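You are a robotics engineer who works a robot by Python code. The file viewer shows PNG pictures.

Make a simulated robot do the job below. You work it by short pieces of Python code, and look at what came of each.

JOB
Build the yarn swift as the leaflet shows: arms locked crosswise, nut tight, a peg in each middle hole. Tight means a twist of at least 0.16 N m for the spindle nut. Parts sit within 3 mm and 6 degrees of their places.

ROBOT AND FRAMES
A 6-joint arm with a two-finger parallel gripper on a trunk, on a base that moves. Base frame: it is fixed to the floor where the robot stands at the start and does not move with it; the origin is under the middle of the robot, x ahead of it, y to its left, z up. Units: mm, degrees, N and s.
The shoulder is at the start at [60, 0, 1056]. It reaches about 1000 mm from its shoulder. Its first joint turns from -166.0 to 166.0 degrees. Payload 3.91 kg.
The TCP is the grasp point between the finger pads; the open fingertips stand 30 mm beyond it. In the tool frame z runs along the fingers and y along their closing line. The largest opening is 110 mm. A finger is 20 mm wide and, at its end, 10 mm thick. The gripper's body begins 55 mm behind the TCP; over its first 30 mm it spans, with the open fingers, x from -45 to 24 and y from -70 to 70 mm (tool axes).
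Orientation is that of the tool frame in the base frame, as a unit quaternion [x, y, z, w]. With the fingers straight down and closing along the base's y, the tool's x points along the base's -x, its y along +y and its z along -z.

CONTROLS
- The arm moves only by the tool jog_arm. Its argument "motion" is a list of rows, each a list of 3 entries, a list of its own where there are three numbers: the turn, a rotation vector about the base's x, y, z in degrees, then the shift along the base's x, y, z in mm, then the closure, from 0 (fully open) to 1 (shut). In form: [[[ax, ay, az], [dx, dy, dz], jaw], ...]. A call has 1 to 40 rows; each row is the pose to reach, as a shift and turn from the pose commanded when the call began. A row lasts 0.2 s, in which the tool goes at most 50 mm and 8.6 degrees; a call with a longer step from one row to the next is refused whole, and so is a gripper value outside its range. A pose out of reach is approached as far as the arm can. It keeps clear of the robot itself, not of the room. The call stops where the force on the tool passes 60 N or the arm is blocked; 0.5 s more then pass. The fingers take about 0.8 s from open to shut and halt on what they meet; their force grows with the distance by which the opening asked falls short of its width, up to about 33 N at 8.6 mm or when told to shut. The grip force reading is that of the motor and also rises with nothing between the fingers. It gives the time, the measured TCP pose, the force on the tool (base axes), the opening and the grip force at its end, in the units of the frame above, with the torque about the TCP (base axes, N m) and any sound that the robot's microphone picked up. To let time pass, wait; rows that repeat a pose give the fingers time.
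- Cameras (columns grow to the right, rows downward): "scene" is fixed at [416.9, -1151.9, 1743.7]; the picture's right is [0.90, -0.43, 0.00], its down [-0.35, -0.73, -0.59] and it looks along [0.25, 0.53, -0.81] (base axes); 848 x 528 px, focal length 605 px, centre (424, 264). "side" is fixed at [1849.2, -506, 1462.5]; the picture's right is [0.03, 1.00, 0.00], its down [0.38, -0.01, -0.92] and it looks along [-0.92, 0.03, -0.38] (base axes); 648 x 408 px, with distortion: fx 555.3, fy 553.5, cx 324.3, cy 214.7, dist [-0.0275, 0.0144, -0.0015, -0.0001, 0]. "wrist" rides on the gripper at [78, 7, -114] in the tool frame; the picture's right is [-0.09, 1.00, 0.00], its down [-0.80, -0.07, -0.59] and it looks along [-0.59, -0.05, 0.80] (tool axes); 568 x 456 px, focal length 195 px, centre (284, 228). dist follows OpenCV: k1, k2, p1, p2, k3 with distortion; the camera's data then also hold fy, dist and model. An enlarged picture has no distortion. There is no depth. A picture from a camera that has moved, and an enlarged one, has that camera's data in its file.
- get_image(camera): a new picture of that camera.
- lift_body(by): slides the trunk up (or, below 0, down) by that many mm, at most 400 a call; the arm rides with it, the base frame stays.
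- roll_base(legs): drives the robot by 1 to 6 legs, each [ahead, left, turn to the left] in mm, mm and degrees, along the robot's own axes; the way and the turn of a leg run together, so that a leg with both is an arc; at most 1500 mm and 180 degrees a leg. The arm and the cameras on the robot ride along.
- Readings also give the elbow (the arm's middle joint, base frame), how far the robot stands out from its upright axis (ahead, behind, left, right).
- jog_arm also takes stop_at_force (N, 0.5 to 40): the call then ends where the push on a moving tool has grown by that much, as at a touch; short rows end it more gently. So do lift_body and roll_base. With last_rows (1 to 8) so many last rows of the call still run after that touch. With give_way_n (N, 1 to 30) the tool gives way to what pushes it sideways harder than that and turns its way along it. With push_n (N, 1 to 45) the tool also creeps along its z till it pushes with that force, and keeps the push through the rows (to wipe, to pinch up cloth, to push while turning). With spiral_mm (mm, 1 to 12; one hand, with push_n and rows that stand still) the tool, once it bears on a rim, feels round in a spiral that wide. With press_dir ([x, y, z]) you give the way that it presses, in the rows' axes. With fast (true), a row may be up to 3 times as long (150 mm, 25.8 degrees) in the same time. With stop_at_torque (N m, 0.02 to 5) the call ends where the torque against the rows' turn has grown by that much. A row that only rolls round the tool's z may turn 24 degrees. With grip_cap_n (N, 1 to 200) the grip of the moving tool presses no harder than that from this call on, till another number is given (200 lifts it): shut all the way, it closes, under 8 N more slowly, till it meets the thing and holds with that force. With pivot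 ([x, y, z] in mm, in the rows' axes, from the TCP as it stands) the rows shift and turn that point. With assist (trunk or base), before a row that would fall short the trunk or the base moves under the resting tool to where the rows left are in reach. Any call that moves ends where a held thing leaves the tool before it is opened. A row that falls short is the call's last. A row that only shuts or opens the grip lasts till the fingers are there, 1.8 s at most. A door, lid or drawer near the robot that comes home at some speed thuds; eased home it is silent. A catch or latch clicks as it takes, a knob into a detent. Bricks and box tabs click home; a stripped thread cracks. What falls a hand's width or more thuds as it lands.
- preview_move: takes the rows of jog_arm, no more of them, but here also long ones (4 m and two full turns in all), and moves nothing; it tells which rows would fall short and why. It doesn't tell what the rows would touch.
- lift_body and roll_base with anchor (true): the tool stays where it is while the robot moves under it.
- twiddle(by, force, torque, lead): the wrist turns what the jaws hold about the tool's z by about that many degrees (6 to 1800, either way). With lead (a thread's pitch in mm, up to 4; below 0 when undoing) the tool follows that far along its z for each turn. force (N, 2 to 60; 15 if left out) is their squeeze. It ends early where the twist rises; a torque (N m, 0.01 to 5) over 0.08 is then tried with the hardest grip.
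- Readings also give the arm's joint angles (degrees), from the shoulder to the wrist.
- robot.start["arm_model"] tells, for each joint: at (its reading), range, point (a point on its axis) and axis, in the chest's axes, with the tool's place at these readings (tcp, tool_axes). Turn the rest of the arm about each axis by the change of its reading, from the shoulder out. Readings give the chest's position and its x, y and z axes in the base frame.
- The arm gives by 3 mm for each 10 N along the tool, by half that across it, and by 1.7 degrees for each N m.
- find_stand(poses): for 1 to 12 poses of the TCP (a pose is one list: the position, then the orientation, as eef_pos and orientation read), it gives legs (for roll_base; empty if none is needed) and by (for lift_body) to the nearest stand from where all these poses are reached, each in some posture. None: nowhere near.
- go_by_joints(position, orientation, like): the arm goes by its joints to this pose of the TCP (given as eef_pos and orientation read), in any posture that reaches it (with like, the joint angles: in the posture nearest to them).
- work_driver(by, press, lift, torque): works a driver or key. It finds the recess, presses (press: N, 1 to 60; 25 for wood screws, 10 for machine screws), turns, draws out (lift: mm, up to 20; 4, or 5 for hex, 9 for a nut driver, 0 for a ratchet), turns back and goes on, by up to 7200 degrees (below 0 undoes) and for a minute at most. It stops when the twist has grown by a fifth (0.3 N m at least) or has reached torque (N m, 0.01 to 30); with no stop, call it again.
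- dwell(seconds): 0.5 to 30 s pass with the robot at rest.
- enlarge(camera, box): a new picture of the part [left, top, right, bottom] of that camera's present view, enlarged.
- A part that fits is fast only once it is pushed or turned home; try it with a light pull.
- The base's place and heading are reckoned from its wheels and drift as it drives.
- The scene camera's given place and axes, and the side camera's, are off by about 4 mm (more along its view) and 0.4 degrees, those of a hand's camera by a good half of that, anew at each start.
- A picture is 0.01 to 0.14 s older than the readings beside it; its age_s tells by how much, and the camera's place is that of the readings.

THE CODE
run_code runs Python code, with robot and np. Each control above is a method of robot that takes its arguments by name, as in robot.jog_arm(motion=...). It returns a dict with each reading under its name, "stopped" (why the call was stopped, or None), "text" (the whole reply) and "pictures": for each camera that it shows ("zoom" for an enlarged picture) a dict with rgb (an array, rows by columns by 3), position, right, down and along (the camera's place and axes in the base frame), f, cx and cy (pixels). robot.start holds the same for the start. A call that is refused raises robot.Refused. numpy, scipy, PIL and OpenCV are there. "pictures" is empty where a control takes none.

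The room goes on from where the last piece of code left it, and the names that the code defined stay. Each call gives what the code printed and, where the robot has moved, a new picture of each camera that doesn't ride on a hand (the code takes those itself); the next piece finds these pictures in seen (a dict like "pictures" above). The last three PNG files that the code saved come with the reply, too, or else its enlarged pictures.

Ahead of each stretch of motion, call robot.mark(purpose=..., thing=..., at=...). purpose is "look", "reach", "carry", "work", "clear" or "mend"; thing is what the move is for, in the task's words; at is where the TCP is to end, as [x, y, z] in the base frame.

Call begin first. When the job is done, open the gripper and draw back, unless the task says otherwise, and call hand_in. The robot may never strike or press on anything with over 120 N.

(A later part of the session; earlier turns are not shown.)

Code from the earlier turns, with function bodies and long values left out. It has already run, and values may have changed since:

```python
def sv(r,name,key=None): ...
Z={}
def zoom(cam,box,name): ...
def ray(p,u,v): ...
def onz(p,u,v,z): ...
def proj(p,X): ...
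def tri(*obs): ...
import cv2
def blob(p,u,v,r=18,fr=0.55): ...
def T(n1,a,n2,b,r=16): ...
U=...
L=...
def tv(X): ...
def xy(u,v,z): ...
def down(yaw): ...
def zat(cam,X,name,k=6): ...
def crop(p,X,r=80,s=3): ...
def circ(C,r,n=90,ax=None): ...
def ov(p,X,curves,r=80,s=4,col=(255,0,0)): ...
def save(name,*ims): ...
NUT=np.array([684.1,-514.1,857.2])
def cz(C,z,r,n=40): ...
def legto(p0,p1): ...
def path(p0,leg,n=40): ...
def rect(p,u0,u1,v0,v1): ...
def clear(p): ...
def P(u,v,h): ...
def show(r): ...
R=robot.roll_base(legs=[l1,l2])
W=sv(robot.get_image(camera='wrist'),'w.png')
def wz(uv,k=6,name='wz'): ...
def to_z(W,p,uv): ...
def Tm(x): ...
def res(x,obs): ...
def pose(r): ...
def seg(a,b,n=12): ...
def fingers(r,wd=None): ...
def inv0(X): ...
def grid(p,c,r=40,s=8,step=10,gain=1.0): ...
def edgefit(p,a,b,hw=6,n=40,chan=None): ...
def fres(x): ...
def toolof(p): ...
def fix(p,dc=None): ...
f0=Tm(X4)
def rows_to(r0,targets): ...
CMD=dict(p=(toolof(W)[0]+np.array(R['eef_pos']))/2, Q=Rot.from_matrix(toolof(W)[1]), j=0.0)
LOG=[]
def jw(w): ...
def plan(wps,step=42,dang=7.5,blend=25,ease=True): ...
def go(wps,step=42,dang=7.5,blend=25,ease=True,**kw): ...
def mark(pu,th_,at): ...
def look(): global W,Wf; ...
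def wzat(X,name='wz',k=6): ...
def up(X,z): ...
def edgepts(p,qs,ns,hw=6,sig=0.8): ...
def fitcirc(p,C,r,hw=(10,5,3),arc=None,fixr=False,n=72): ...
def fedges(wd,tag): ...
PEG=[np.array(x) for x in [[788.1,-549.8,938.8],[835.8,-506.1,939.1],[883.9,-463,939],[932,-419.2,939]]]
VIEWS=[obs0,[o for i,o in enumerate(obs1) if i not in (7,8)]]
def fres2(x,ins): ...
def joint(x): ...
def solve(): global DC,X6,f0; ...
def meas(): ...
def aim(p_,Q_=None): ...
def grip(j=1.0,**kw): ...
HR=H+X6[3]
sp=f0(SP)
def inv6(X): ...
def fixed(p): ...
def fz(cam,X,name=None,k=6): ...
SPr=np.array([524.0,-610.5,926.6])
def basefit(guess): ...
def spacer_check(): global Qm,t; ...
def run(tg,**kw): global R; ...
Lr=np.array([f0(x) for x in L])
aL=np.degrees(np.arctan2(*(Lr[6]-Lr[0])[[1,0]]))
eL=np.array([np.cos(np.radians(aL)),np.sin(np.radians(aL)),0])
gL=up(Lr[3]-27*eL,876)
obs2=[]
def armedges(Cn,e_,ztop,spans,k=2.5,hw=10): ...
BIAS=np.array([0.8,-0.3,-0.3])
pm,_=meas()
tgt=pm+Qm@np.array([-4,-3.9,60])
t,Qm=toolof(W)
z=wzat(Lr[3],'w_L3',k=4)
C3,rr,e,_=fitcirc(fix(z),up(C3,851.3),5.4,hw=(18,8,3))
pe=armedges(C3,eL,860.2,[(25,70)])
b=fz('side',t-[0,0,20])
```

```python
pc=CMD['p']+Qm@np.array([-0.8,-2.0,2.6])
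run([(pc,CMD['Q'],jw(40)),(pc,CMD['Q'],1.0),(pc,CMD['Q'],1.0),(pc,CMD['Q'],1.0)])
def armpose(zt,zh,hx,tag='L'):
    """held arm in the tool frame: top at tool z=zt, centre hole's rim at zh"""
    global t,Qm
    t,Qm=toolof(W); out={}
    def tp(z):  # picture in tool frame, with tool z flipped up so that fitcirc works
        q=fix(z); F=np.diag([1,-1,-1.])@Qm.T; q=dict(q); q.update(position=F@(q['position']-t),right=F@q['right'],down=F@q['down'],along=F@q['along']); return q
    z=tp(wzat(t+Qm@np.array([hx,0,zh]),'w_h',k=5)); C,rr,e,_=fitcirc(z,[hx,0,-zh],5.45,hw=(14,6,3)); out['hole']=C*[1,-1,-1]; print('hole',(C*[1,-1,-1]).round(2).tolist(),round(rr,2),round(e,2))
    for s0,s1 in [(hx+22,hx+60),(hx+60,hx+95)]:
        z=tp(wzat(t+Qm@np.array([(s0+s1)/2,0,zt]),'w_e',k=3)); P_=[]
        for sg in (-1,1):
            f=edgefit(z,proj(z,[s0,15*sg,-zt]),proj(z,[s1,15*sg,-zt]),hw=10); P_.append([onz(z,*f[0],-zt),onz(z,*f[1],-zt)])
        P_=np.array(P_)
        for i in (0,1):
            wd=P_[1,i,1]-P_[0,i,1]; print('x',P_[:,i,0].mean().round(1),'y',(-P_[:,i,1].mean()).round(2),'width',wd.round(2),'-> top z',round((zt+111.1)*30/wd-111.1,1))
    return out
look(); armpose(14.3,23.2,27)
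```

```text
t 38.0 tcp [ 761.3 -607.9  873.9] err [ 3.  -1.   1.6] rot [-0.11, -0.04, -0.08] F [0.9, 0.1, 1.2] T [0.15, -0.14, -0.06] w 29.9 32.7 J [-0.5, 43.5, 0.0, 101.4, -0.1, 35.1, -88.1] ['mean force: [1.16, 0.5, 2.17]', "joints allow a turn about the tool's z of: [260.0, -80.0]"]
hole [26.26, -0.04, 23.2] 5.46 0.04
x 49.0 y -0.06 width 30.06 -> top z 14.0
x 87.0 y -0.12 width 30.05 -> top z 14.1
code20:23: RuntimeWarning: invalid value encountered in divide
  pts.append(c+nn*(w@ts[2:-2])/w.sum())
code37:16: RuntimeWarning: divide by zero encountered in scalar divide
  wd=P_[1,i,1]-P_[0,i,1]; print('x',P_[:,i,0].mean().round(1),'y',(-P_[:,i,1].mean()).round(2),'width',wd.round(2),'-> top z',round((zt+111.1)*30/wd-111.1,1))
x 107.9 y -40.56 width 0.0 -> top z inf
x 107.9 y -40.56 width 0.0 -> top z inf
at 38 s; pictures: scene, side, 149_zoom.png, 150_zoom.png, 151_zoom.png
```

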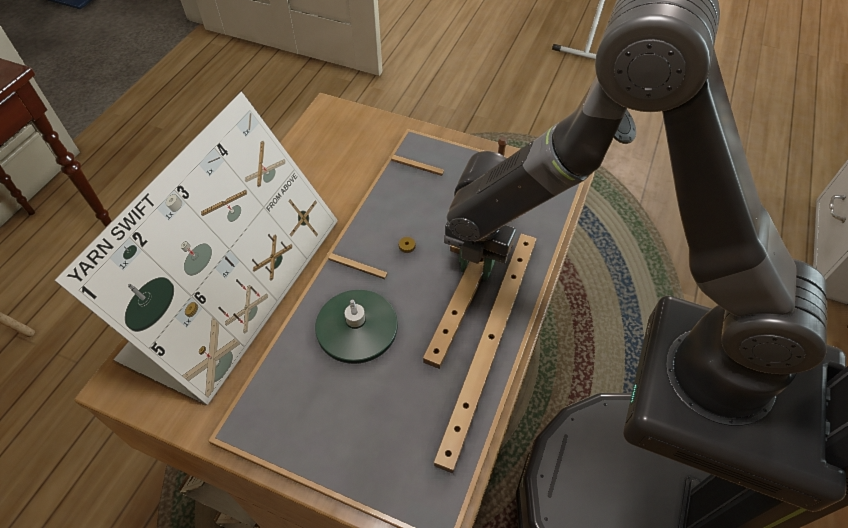

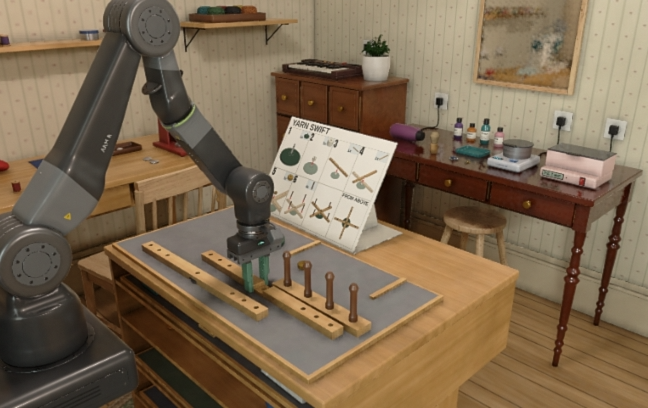

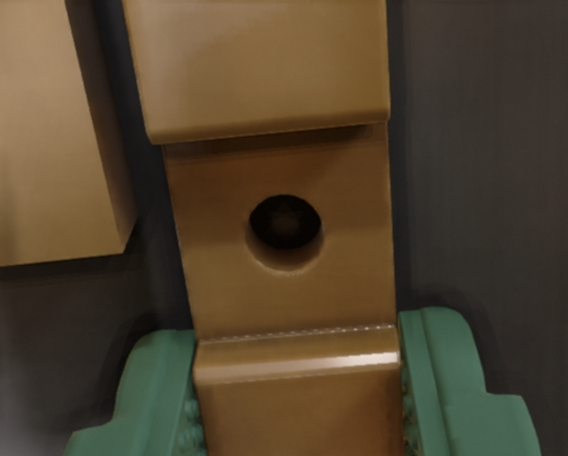

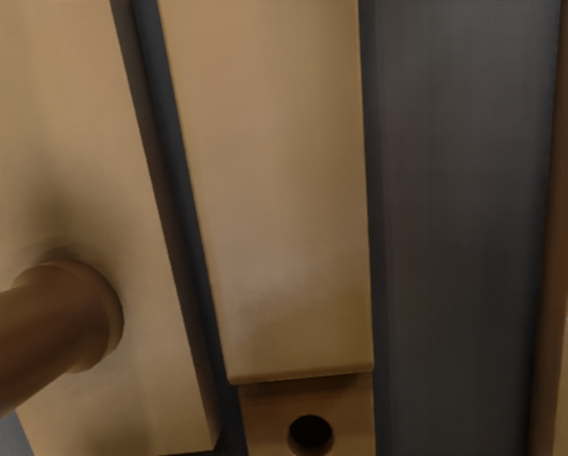

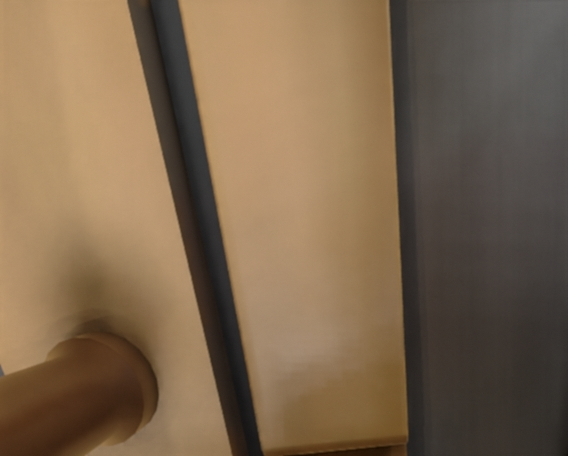

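```python
def armpose(zt,zh,hx,rh=5.45):
    global t,Qm
    t,Qm=toolof(W); out={}
    z=tp(wzat(t+Qm@np.array([hx,0,zh]),'w_h',k=5)); C,rr,e,_=fitcirc(z,[hx,0,-zh],rh,hw=(14,6,3)); out['hole']=C*[1,-1,-1]; print('hole',(C*[1,-1,-1]).round(2).tolist(),round(rr,2),round(e,2))
    for s0,s1 in [(hx+22,hx+45),(hx+45,hx+70)]:
        z=tp(wzat(t+Qm@np.array([(s0+s1)/2,0,zt]),'w_e',k=3)); P_=[]
        for sg in (-1,1):
            f=edgefit(z,proj(z,[s0,15*sg,-zt]),proj(z,[s1,15*sg,-zt]),hw=10); P_.append([onz(z,*f[0],-zt),onz(z,*f[1],-zt)])
        P_=np.array(P_)
        for i in (0,1):
            wd=P_[1,i,1]-P_[0,i,1]; print('x',P_[:,i,0].mean().round(1),'y',(-P_[:,i,1].mean()).round(2),'width',wd.round(2),'-> top z',round((zt+111.1)*30/wd-111.1,1))
    return out
def tp(z):
    t,Qm=toolof(z); q=fix(z); F=np.diag([1,-1,-1.])@Qm.T; q=dict(q); q.update(position=F@(q['position']-t),right=F@q['right'],down=F@q['down'],along=F@q['along']); return q
aF=HR+135   # hand's yaw with the lower arm on the spindle
mark('carry','lower arm (notch up)',up(SPr,925)+down(aF).apply([-26,0,0]))
p0=CMD['p'].copy()
run([(p0+[0,0,z_],CMD['Q'],1.0) for z_ in (4,14,32,56,82,104,116,120)])
look(); armpose(14.3,23.2,26.3)
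def holes3(pred,names=None,r=5.2):
    """triangulate holes with the two fixed cameras, near predicted robot-frame points"""
    out=[];ims=[]
    for X in pred:
        ob=[];row=[]
        for cam in ('scene','side'):
            z=fz(cam,X); q=proj(z,X)
            try: b=blob(z,*q,r=34,fr=0.6)
            except Exception: b=(*q,0,0)
            ob.append((z,b[0],b[1])); im=crop(z,X,45,2.4); cv2.circle(im,(int((b[0]-q[0]+45)*2.4),int((b[1]-q[1]+45)*2.4)),2,(255,0,0),-1); row.append(im)
        Y,e=tri(*ob); out.append(Y); ims.append(np.vstack(row)); print(Y,'d',Y-X,round(e[0],2))
    save('h.png',*ims); return np.array(out)
hh=holes3([t+Qm@np.array([26.3+s_,0,14.2]) for s_ in (-210,-130,130,210)])
```

```text
t 40.7 tcp [ 758.4 -607.8  992.7] err [ 0.1 -0.9  0.4] rot [-0.11, -0.04, -0.08] F [1.1, 1.0, -0.9] T [-0.04, -0.02, 0.03] w 29.9 32.9 J [-0.8, 29.7, 0.0, 97.1, 0.0, 53.2, -87.9] ["joints allow a turn about the tool's z of: [260.0, -80.0]"]
hole [26.34, -0.0, 23.2] 5.53 0.03
x 48.3 y 0.19 width 29.6 -> top z 16.0
x 71.3 y -0.13 width 30.13 -> top z 13.8
x 71.3 y -0.1 width 30.07 -> top z 14.0
x 96.3 y 0.0 width 29.69 -> top z 15.6
[ 615.5 -722.4  979.5] d [ 1.6 -0.6  0. ] 0.53
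[ 678.1 -672.8  979.3] d [ 1.5 -0.7  0. ] 0.45
[ 878.8 -512.3  976.9] d [-1.4 -1.9 -1.8] 1.12
[ 941.3 -463.4  975.8] d [-1.6 -2.7 -2.7] 2.54
at 41 s; pictures: scene, side, h.png
```

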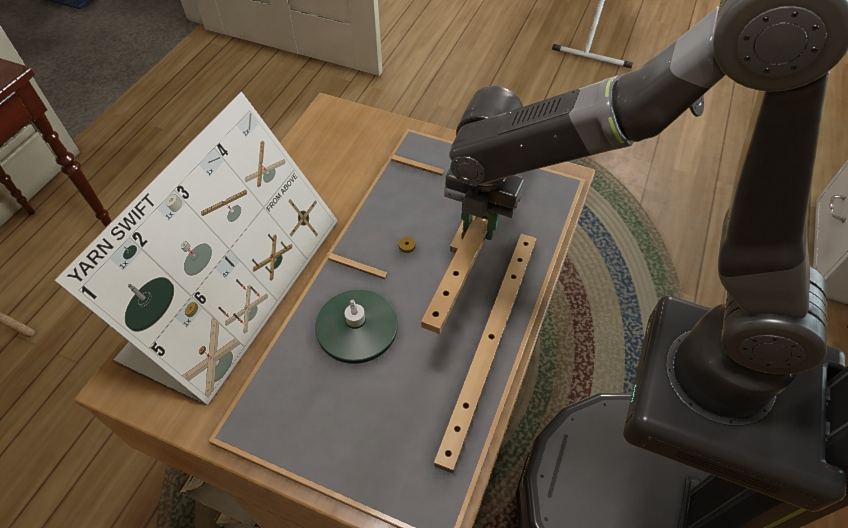

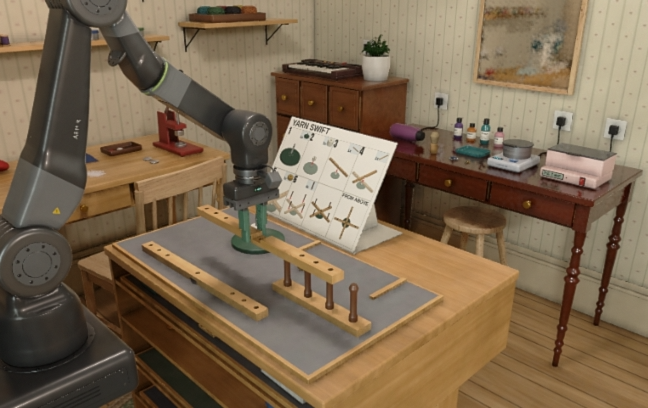

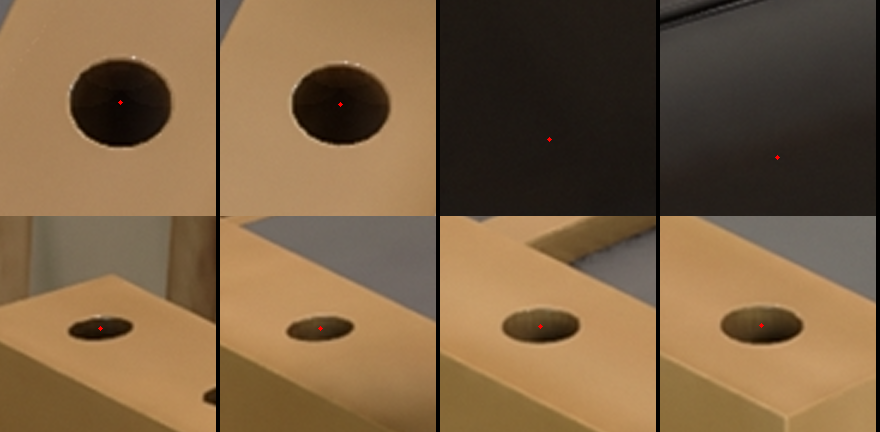

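```python
aF=HR+133; QF=down(aF); HL=np.array([26.3,0,32.2])
SPr=np.array([524.3,-611.2,926.6])
tgt=up(SPr,938)-QF.apply(HL); print(tgt)
p0=CMD['p'].copy()
go([(up(p0+0.75*(tgt-p0),992),down(aL+180+0.8*(aF-aL-180)),None),(tgt-BIAS,QF,None)],step=32,dang=6)
look(); armpose(14.3,23.2,26.3)
def spfit(z_,r_,arc,k=3):
    zb=wzat(up(SPr,z_),'w_base',k=k); Cb,rb,e,pts=fitcirc(fix(zb),up(SPr,z_),r_,hw=(12,6,3),arc=arc); print('fit',Cb,round(rb,2),round(e,2)); return Cb,zb,pts
Cb,zb,pts=spfit(853,69.84,[(140,240),(300,40)],k=2); print('hole',t+Qm@HL,'offset',(t+Qm@HL-Cb)[:2])
a,b=fz('side',up(sp,930)),fz('scene',up(sp,930))
save('a.png',ov(fix(zb),up(SPr,860),[cz(Cb,853,69.84,80)],r=220,s=1.7),crop(a,up(sp,930),100,3.7))
```

```text
[ 498.2 -607.8  970.2]
t 43.3 tcp [ 500.  -607.3  969.2] err [ 2.6  0.2 -1.3] rot [0.24, 0.21, -0.13] F [-0.6, 0.2, -1.7] T [-0.01, 0.0, 0.03] w 29.9 33.3 J [-19.5, 50.0, 0.0, 64.7, -0.1, 64.9, -23.2] ["joints allow a turn about the tool's z of: [190.0, -150.0]"]
hole [26.37, -0.25, 23.2] 5.57 0.09
x 48.3 y -0.14 width 29.98 -> top z 14.4
x 71.3 y -0.39 width 29.51 -> top z 16.4
x 71.3 y -0.38 width 29.55 -> top z 16.2
x 96.3 y -0.28 width 29.72 -> top z 15.5
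fit [ 524.  -611.3  853. ] 69.69 0.11
hole [ 524.9 -612.9  936.3] offset [ 0.9 -1.6]
at 43 s; pictures: scene, side, a.png
```

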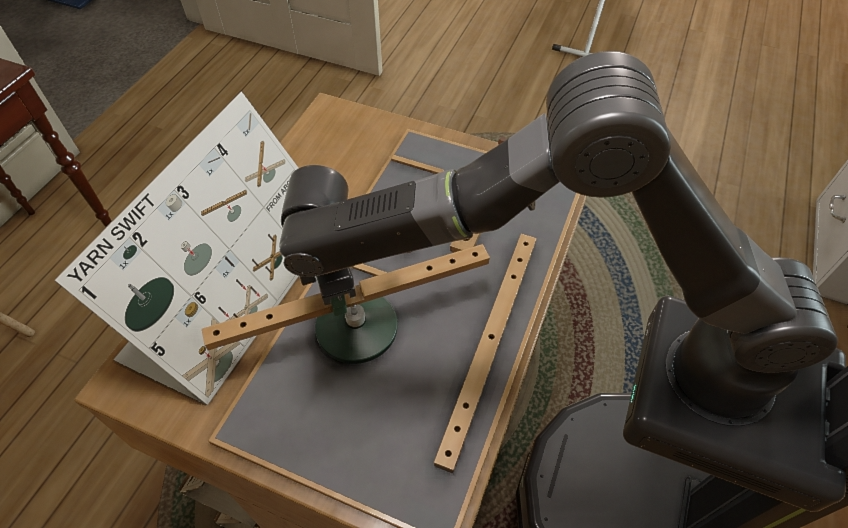

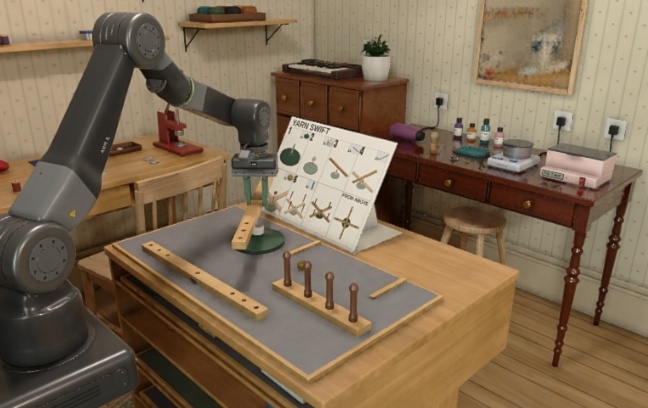

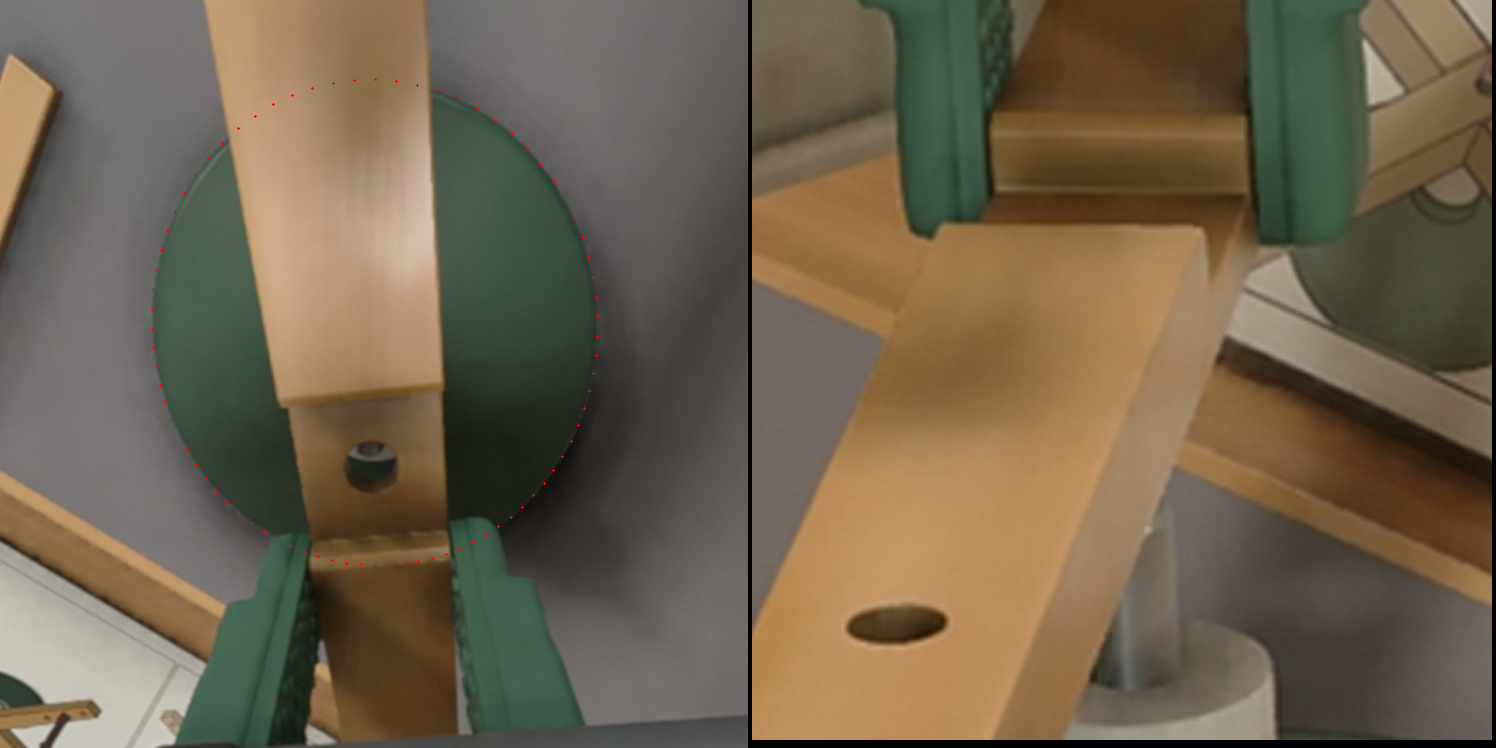

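```python
go([(CMD['p']+[-0.6,1.6,-8],None,None)],step=5,ease=False)
def hole_check(HLx,zh,rh=5.45):
    global t,Qm
    look(); t,Qm=toolof(W)
    z=wzat(t+Qm@np.array([HLx[0],0,zh]),'w_h',k=6); C,rr,e,_=fitcirc(tp(z),[HLx[0],0,-zh],rh,hw=(5,3)); print('hole in tool',(C*[1,-1,-1]).round(2).tolist(),round(rr,2),round(e,2))
    Cb,zb,pts=spfit(853,69.84,[(140,240),(300,40)],k=2); hb=t+Qm@np.array([C[0],-C[1],HLx[2]]); print('hole bottom',hb,'offset',(hb-Cb)[:2].round(2).tolist(),'tool',(Qm.T@(up(hb-Cb,0)))[:2].round(2).tolist())
    zf=fix(z); save('a.png',ov(zf,t+Qm@np.array([HLx[0],0,zh+3]),[cz(Cb,926.6,3.1,24)],r=80,s=4.5),crop(fz('scene',up(sp,925)),up(sp,925),100,3.6))
    return hb,Cb
hb,Cb=hole_check(HL,23.2)
```

```text
t 44.7 tcp [ 498.7 -604.9  962. ] err [ 1.9  1.  -0.5] rot [0.24, 0.21, -0.13] F [0.5, 0.3, -1.0] T [-0.01, 0.02, 0.02] w 29.9 33.4 J [-19.3, 50.8, 0.0, 64.5, -0.1, 64.3, -23.4] ["joints allow a turn about the tool's z of: [190.0, -140.0]"]
hole in tool [26.28, -0.03, 23.2] 5.53 0.06
fit [ 525.1 -609.8  853. ] 69.93 0.08
hole bottom [ 524.4 -609.7  929.3] offset [-0.66, 0.12] tool [-0.67, -0.04]
at 45 s; pictures: scene, side, a.png
```

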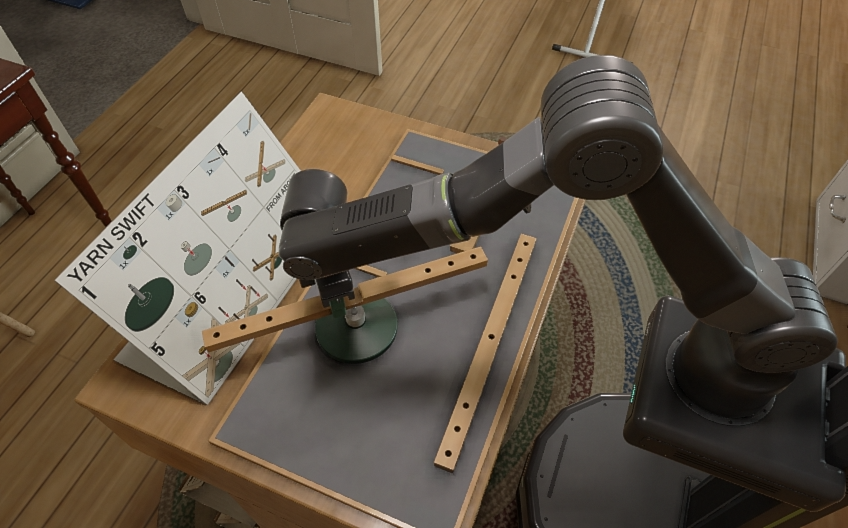

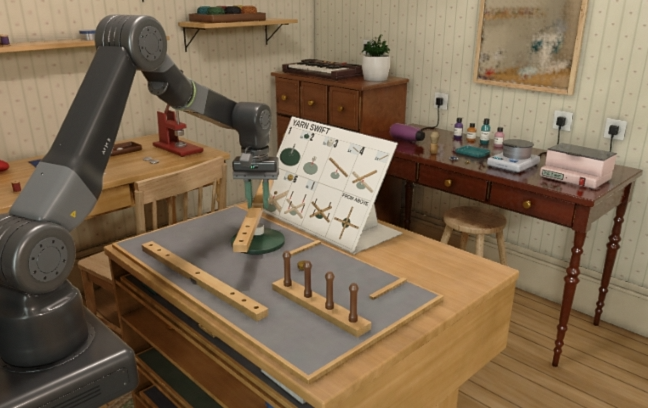

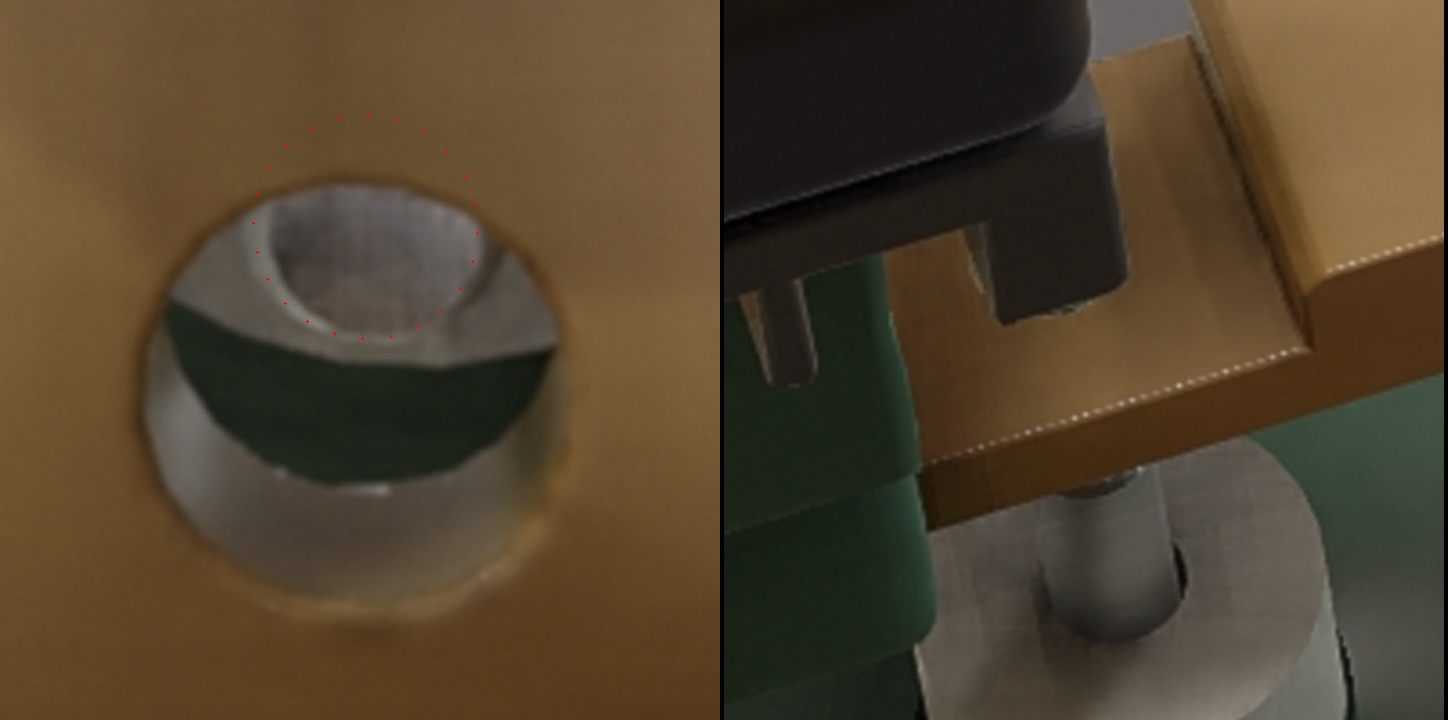

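```python
p0=CMD['p'].copy()
run([(p0+[0.5,-0.1,-z_],CMD['Q'],1.0) for z_ in np.linspace(4,40,10)],stop_at_force=6)
look(); t,Qm=toolof(W); print('hole bottom',t+Qm@HL)
a=fz('scene',up(sp,900)); b=fz('scene',t+Qm@np.array([-200,0,20]),'fend',k=4); c=fz('side',t+Qm@np.array([-200,0,20]),'fend2',k=4)
save('a.png',crop(a,up(sp,900),130,2.5),cv2.resize(W['rgb'],None,fx=1.4,fy=1.4))
save('b.png',b['rgb'],c['rgb'])
```

```text
t 47.7 tcp [ 499.3 -605.1  922.9] err [ 2.   0.9 -0. ] rot [-0.13, -0.22, -0.24] F [-0.1, -2.8, -0.3] T [-0.04, 0.04, -0.06] w 29.9 33.1 J [-19.2, 54.0, 0.0, 65.3, 0.1, 60.9, -23.4] ["joints allow a turn about the tool's z of: [190.0, -140.0]", "stopped in row 10: the force on the tool changed by as much as was asked; the commanded pose now lies on the row's line, as far along as the tool got"]
hole bottom [ 523.8 -609.   892.5]
at 48 s; pictures: scene, side, a.png, b.png
```

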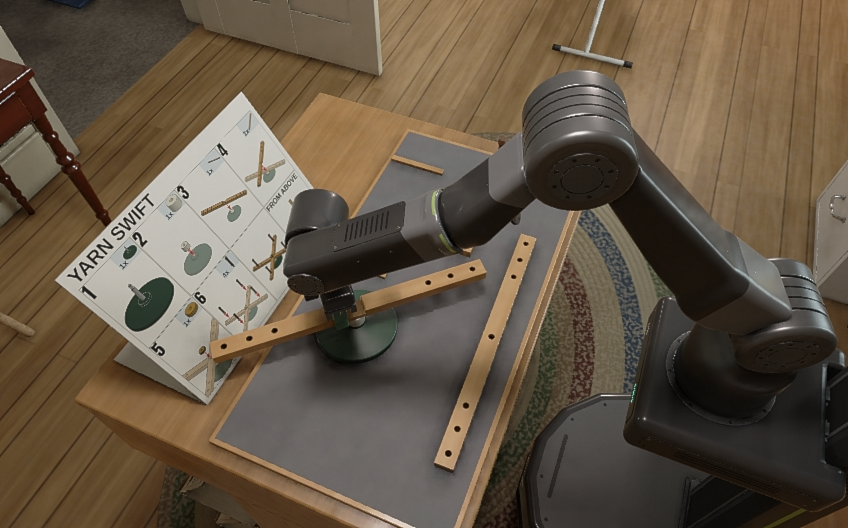

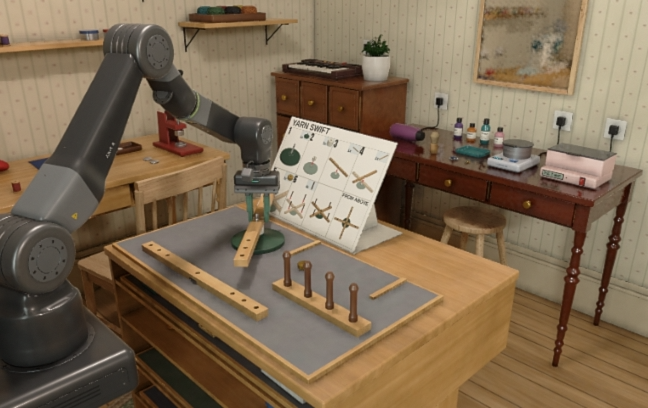

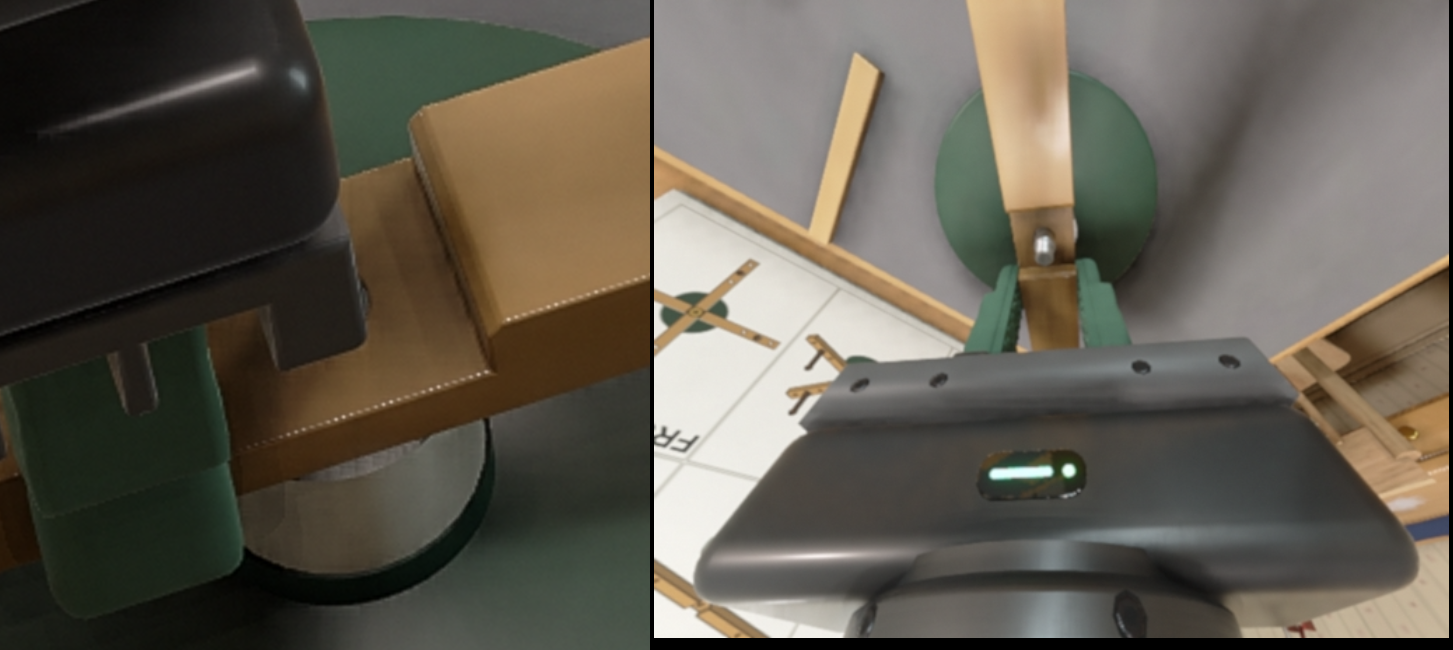

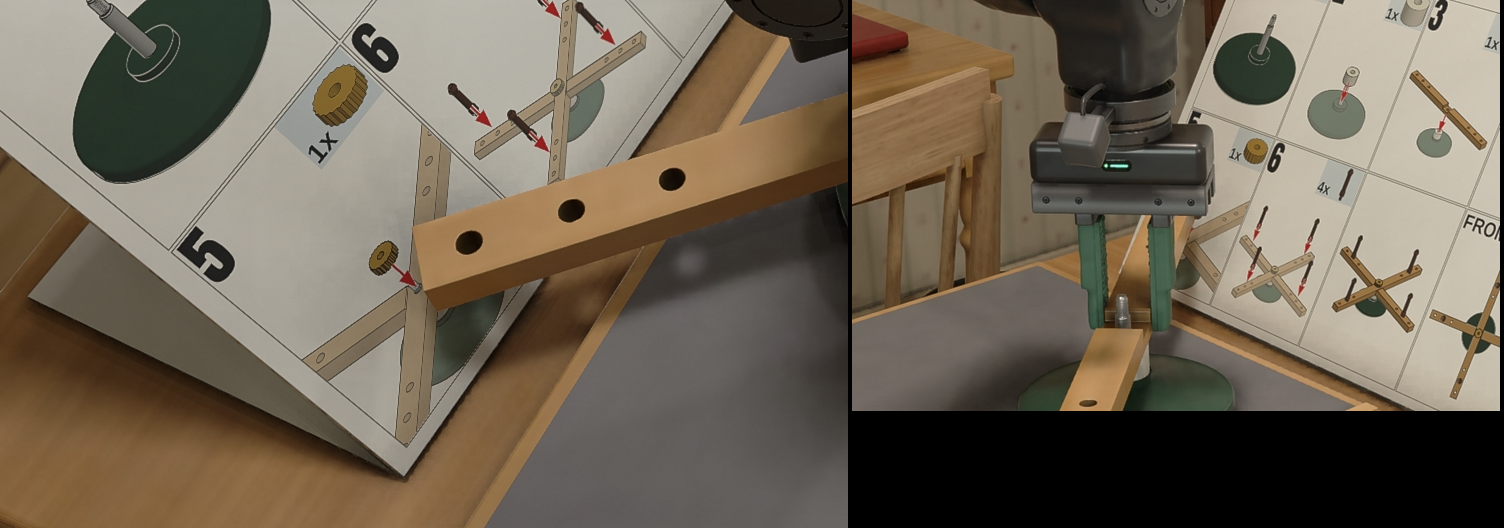

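```python
Ur=np.array([f0(x) for x in U])
aU=np.degrees(np.arctan2(*(Ur[6]-Ur[0])[[1,0]])); eU=np.array([np.cos(np.radians(aU)),np.sin(np.radians(aU)),0]); print(aU)
gU=up(Ur[3]-31*eU,875)
mark('clear','lower arm (notch up)',up(CMD['p'],975))
pc=CMD['p']+[0,-0.4,0.6]
run([(pc,CMD['Q'],jw(36)),(pc,CMD['Q'],jw(50))])
mark('reach','upper arm (notch down)',gU)
go([(up(CMD['p'],985),None,None),(up(gU*0.8+0.2*CMD['p'],975),down(aU+172),None),(up(gU,925)-BIAS,down(aU+180),None)])
look(); t,Qm=toolof(W)
z=wzat(Ur[3],'w_U3',k=5); C3,rr,e,_=fitcirc(fix(z),up(Ur[3],860),5.45,hw=(18,8,3)); print(C3-Ur[3],rr,e,'in tool',Qm.T@(C3-t))
pe=armedges(C3,eU,860,[(-50,-10),(10,80)])
for sg in pe: print(sg,[(Qm.T@(x-t)).round(2).tolist() for x in pe[sg]])
eF=QF.apply([1,0,0])
hh=holes3([up(SPr+eF*s_,910.8) for s_ in (-210,-170,130,210)]); print(np.degrees(np.arctan2(*(hh[3]-hh[0])[[1,0]])),aF-180)
save('a.png',cv2.resize(W['rgb'],None,fx=1.4,fy=1.4))
```

```text
40.59206895690265
t 49.0 tcp [ 499.3 -607.6  924.2] err [ 2.  -1.2  0.7] rot [0.12, 0.11, -0.24] F [-0.9, -0.5, -0.3] T [0.0, 0.01, 0.0] w 49.8 0.0 J [-19.3, 53.7, 0.0, 65.9, 0.1, 60.3, -23.3] ["joints allow a turn about the tool's z of: [190.0, -140.0]"]
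t 51.5 tcp [ 691.5 -762.3  926.9] err [ 3.6 -0.3  1.6] rot [0.15, -0.07, 0.12] F [0.1, -0.1, 0.2] T [-0.01, -0.01, -0.04] w 49.8 0.0 J [-24.8, 31.3, 0.0, 111.6, -0.3, 37.1, -65.9] ["joints allow a turn about the tool's z of: [240.0, -100.0]"]
[ 0.8  0.6 -0.5] 5.482344976284861 0.0436434821703191 in tool [28.7 -2.  67.1]
-1 [[-21.38, 13.03, 66.93], [18.62, 12.99, 67.1], [38.63, 12.89, 67.18], [108.64, 12.9, 67.48]]
1 [[-21.26, -16.89, 66.93], [18.71, -17.14, 67.1], [38.72, -16.86, 67.18], [108.71, -17.06, 67.48]]
[ 318.8 -582.8  910.7] d [ 2.7  1.2 -0.1] 1.09
[ 358.2 -588.   910.7] d [ 2.5  1.2 -0.1] 0.98
[ 654.6 -627.6  910.4] d [ 1.4  0.4 -0.4] 0.5
[ 733.7 -638.1  910.2] d [ 1.2  0.3 -0.6] 0.36
-7.5957244883451995 -7.439489637723199
at 51 s; pictures: scene, side, h.png, a.png
```

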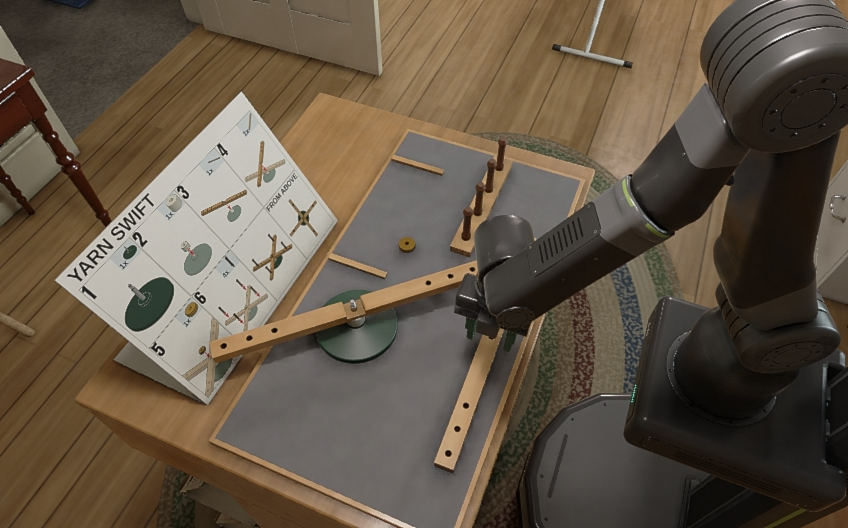

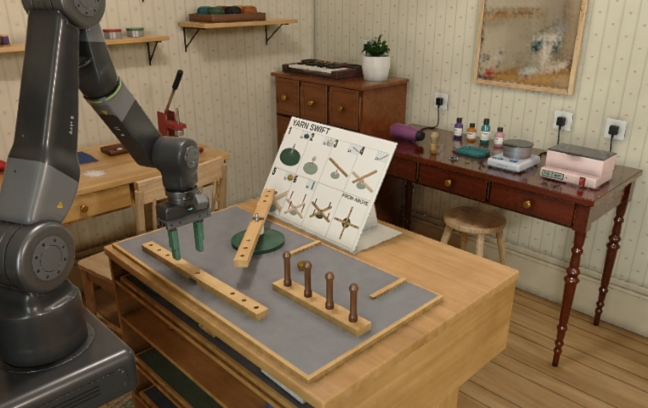

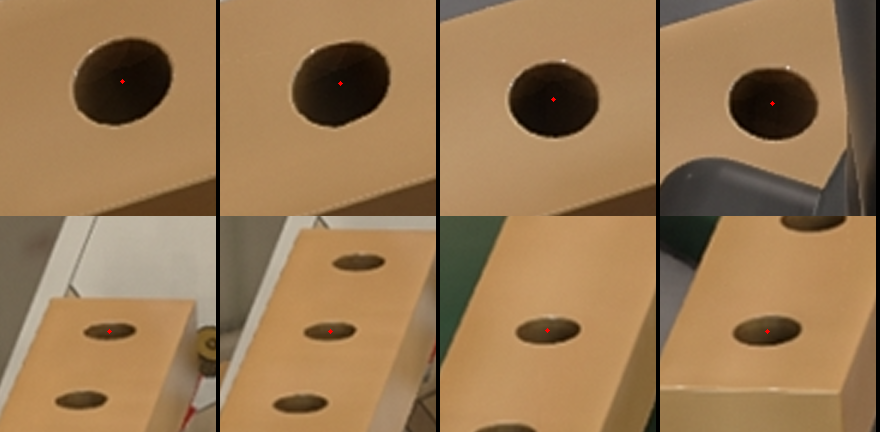

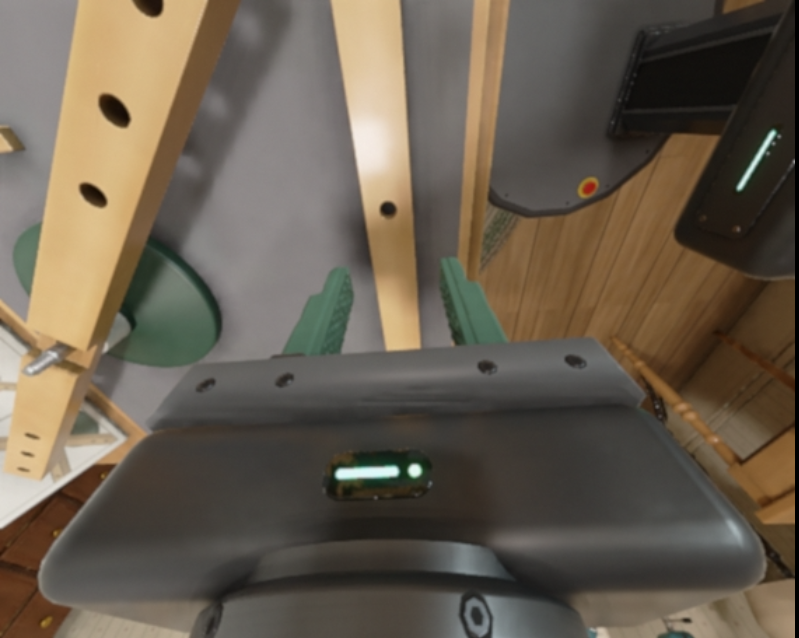

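```python
mark('reach','upper arm (notch down)',gU)
go([(CMD['p']+Qm@np.array([-2.3,-2,52])+[1.0,0.4,0],None,jw(46))],step=25)
look(); t,Qm=toolof(W)
z=wzat(C3,'w_U3',k=5); C3,rr,e,_=fitcirc(fix(z),up(C3,860),5.45,hw=(18,8,3)); hx=Qm.T@(C3-t); print(C3,rr,e,'in tool',hx)
pe=armedges(C3,eU,860,[(10,65)])
for sg in pe: print(sg,[(Qm.T@(x-t)).round(2).tolist() for x in pe[sg]])
save('a.png',cv2.resize(W['rgb'],None,fx=1.4,fy=1.4),crop(fz('side',t-[0,0,20]),t-[0,0,20],110,3))
```

```text
t 52.8 tcp [ 687.7 -762.5  873.8] err [ 1.6 -1.   0.5] rot [0.08, -0.22, 0.16] F [-0.4, -0.3, 0.5] T [-0.01, 0.0, 0.02] w 46.5 0.1 J [-25.0, 39.5, 0.0, 112.3, -0.3, 28.4, -65.6] ["joints allow a turn about the tool's z of: [240.0, -100.0]"]
[ 712.3 -740.8  860. ] 4.271040792724154 0.19795975171166091 in tool [33.2  0.3 13.5]
-1 [[43.22, 14.92, 13.56], [98.23, 14.88, 13.71]]
1 [[43.27, -14.77, 13.53], [98.27, -14.93, 13.68]]
at 53 s; pictures: scene, side, a.png
```

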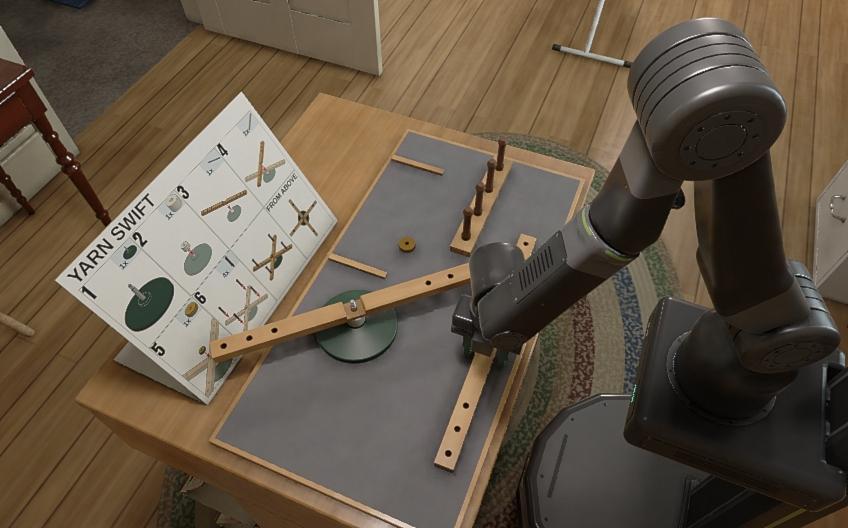

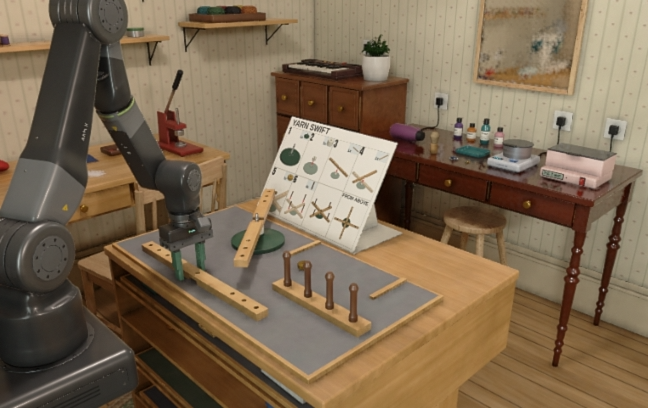

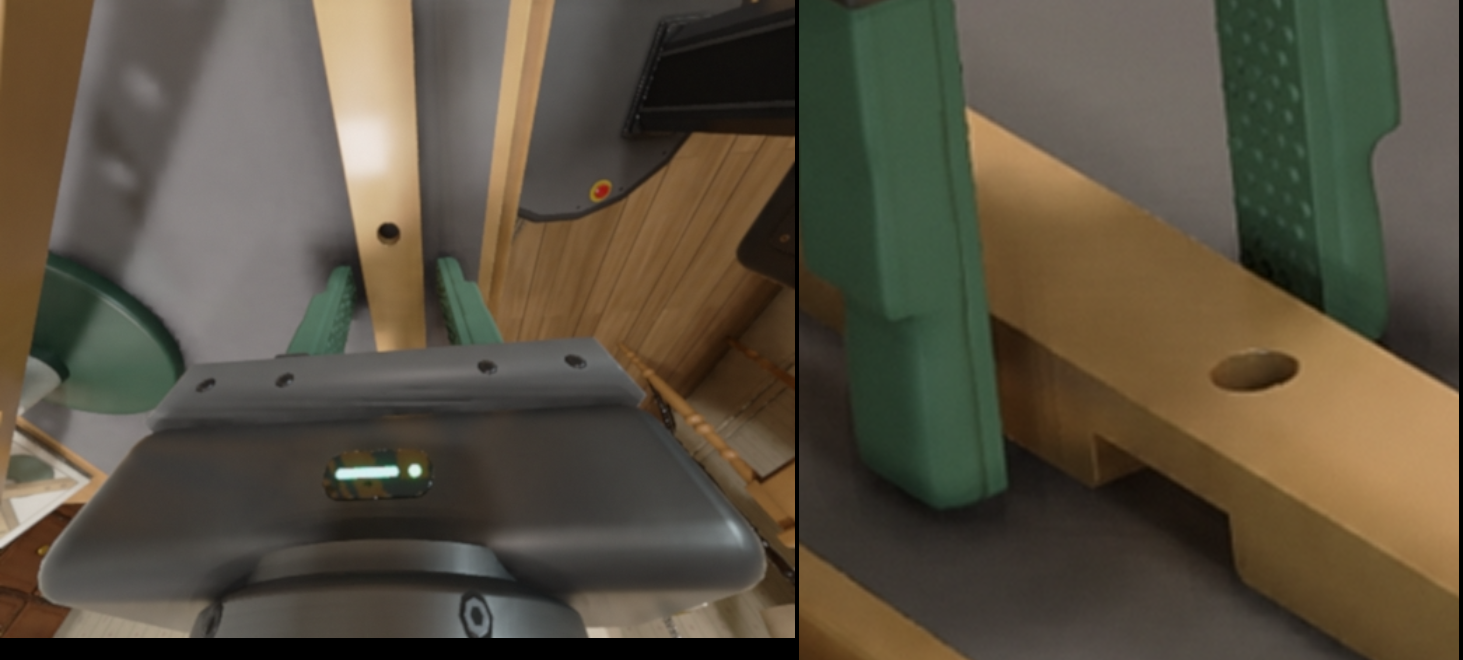

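```python
pc=CMD['p'].copy()
run([(pc,CMD['Q'],1.0)]*3)
look(); o=armpose(14.0,14.0,31.8,rh=5.5)
z=Z['w_h']; C,rr,e,_=fitcirc(tp(z),[31.8,0,-14.0],5.5,hw=(5,3)); print(C,rr,e)
save('a.png',ov(tp(z),C,[cz(C,C[2],rr,24)],r=100,s=3))
```

```text
t 54.0 tcp [ 687.7 -762.8  873.4] err [ 1.6 -1.3  0.1] rot [-0.03, -0.25, 0.16] F [0.2, 0.5, -0.6] T [-0.04, 0.05, 0.0] w 29.4 33.0 J [-25.1, 39.5, 0.0, 112.3, -0.3, 28.4, -65.5] ['mean force: [0.0, 0.15, 0.07]', "joints allow a turn about the tool's z of: [240.0, -100.0]"]
hole [31.42, -0.02, 14.0] 5.52 0.05
x 53.8 y 0.07 width 29.89 -> top z 14.5
x 76.8 y 0.05 width 29.81 -> top z 14.8
x 76.8 y -0.03 width 29.97 -> top z 14.1
x 101.8 y -0.05 width 29.98 -> top z 14.1
[ 31.4   0.  -14. ] 5.515116337417277 0.046551603766176175
at 54 s; pictures: scene, side, a.png
```

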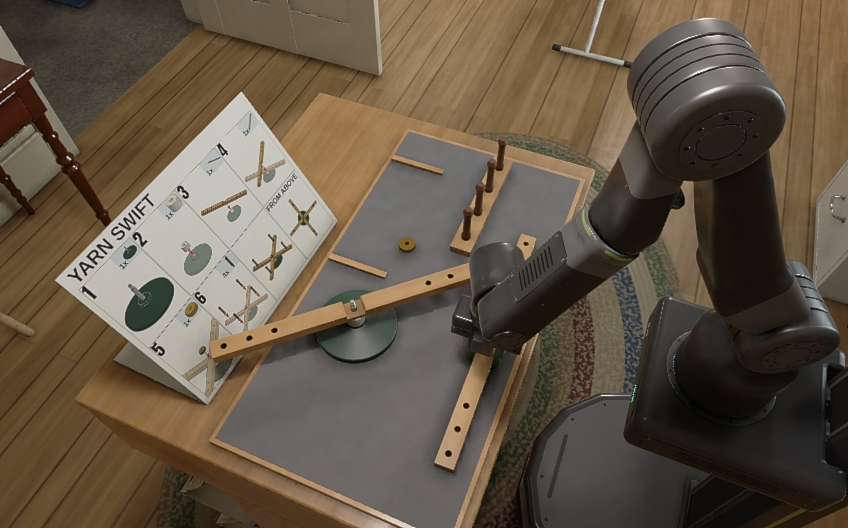

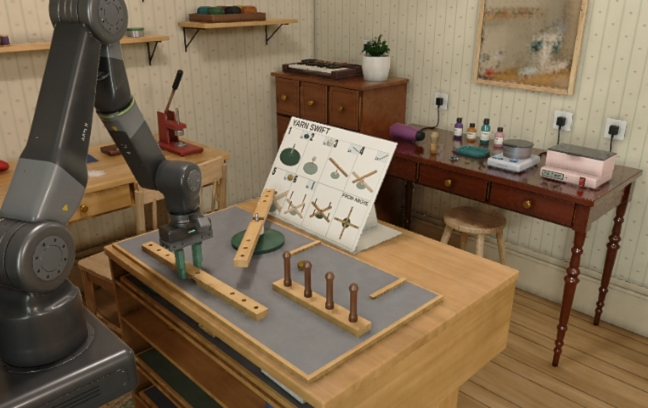

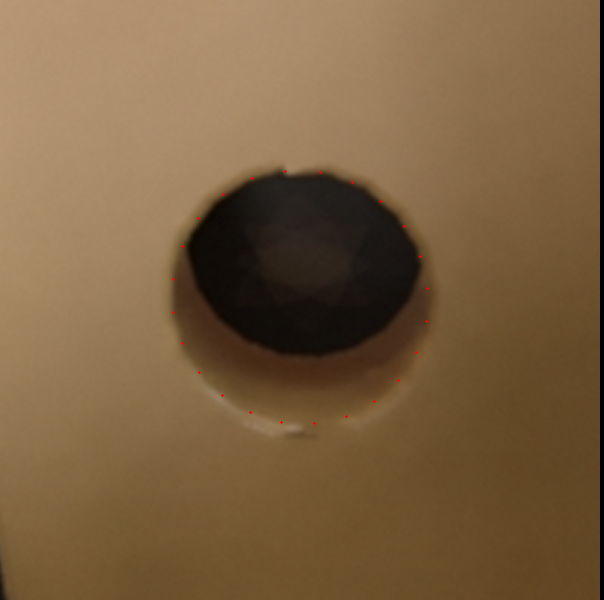

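```python
aG=aF+90-0.1; QG=down(aG); HU=np.array([31.4,0,23.2])
tgt=up(SPr,942)-QG.apply(HU); print(tgt)
mark('carry','upper arm (notch down)',up(tgt,925))
p0=CMD['p'].copy()
first=[(p0+[0,0,z_],CMD['Q'],1.0) for z_ in (4,14)]
CMD['p']=p0+[0,0,14]
rest=plan([(up(p0,995),None,None),(up(p0+0.75*(tgt-p0),995),down(aU+180+0.8*(aG-aU-180)),None),(tgt-[1.5,-0.2,-0.5],QG,None)],step=32,dang=6,blend=20)
CMD['p']=p0
run(first+rest)
look(); armpose(14.2,14.2,31.4,rh=5.5)
def lineang(z,P0,e_,ztop,s0,s1,hw=10):
    n_=np.array([-e_[1],e_[0],0]); out=[]
    for sg in (-1,1):
        f=edgefit(z,proj(z,up(P0+e_*s0+n_*15*sg,ztop)),proj(z,up(P0+e_*s1+n_*15*sg,ztop)),hw=hw); out.append([onz(z,*f[0],ztop),onz(z,*f[1],ztop)])
    return np.array(out)
eG=QG.apply([1,0,0])
hl=holes3([up(SPr+eF*s_,910.8) for s_ in (-210,210)])
hu=holes3([t+Qm@np.array([31.4+s_,0,14.2]) for s_ in (-210,-130,130,210)])
ang=lambda a,b: np.degrees(np.arctan2(*(b-a)[[1,0]]))
print(ang(*hl),ang(hu[0],hu[3]))
save('a.png',cv2.resize(W['rgb'],None,fx=1.6,fy=1.6))
```

```text
[ 520.2 -642.3  965.2]
t 57.6 tcp [ 519.5 -641.7  966.8] err [0.8 0.4 1.1] rot [-0.25, -0.06, -0.16] F [0.4, 0.6, -1.1] T [-0.04, 0.02, -0.02] w 29.4 33.2 J [-21.2, 46.3, 0.0, 72.3, 0.2, 61.4, -111.4] ["joints allow a turn about the tool's z of: [280.0, -60.0]"]
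hole [31.37, 0.0, 14.2] 5.51 0.04
x 53.4 y -0.05 width 30.06 -> top z 13.9
x 76.4 y -0.02 width 30.04 -> top z 14.0
x 76.4 y -0.04 width 30.08 -> top z 13.9
x 101.4 y 0.05 width 29.8 -> top z 15.0
[ 318.7 -582.8  910.7] d [ 2.7  1.2 -0.1] 1.08
[ 733.7 -638.1  910.2] d [ 1.2  0.3 -0.6] 0.36
[ 497.7 -819.5  955.5] d [ 0.2 -0.3  3.3] 0.85
[ 508.5 -740.5  955.1] d [ 0.3 -0.5  3.1] 0.8
[ 542.  -480.2  955.9] d [-0.9  2.1  4.5] 5.05
[ 559.5 -406.2  953.9] d [ 5.9 -3.1  2.6] 0.7
-7.595311959985051 81.50395882256161
at 58 s; pictures: scene, side, h.png, a.png
```

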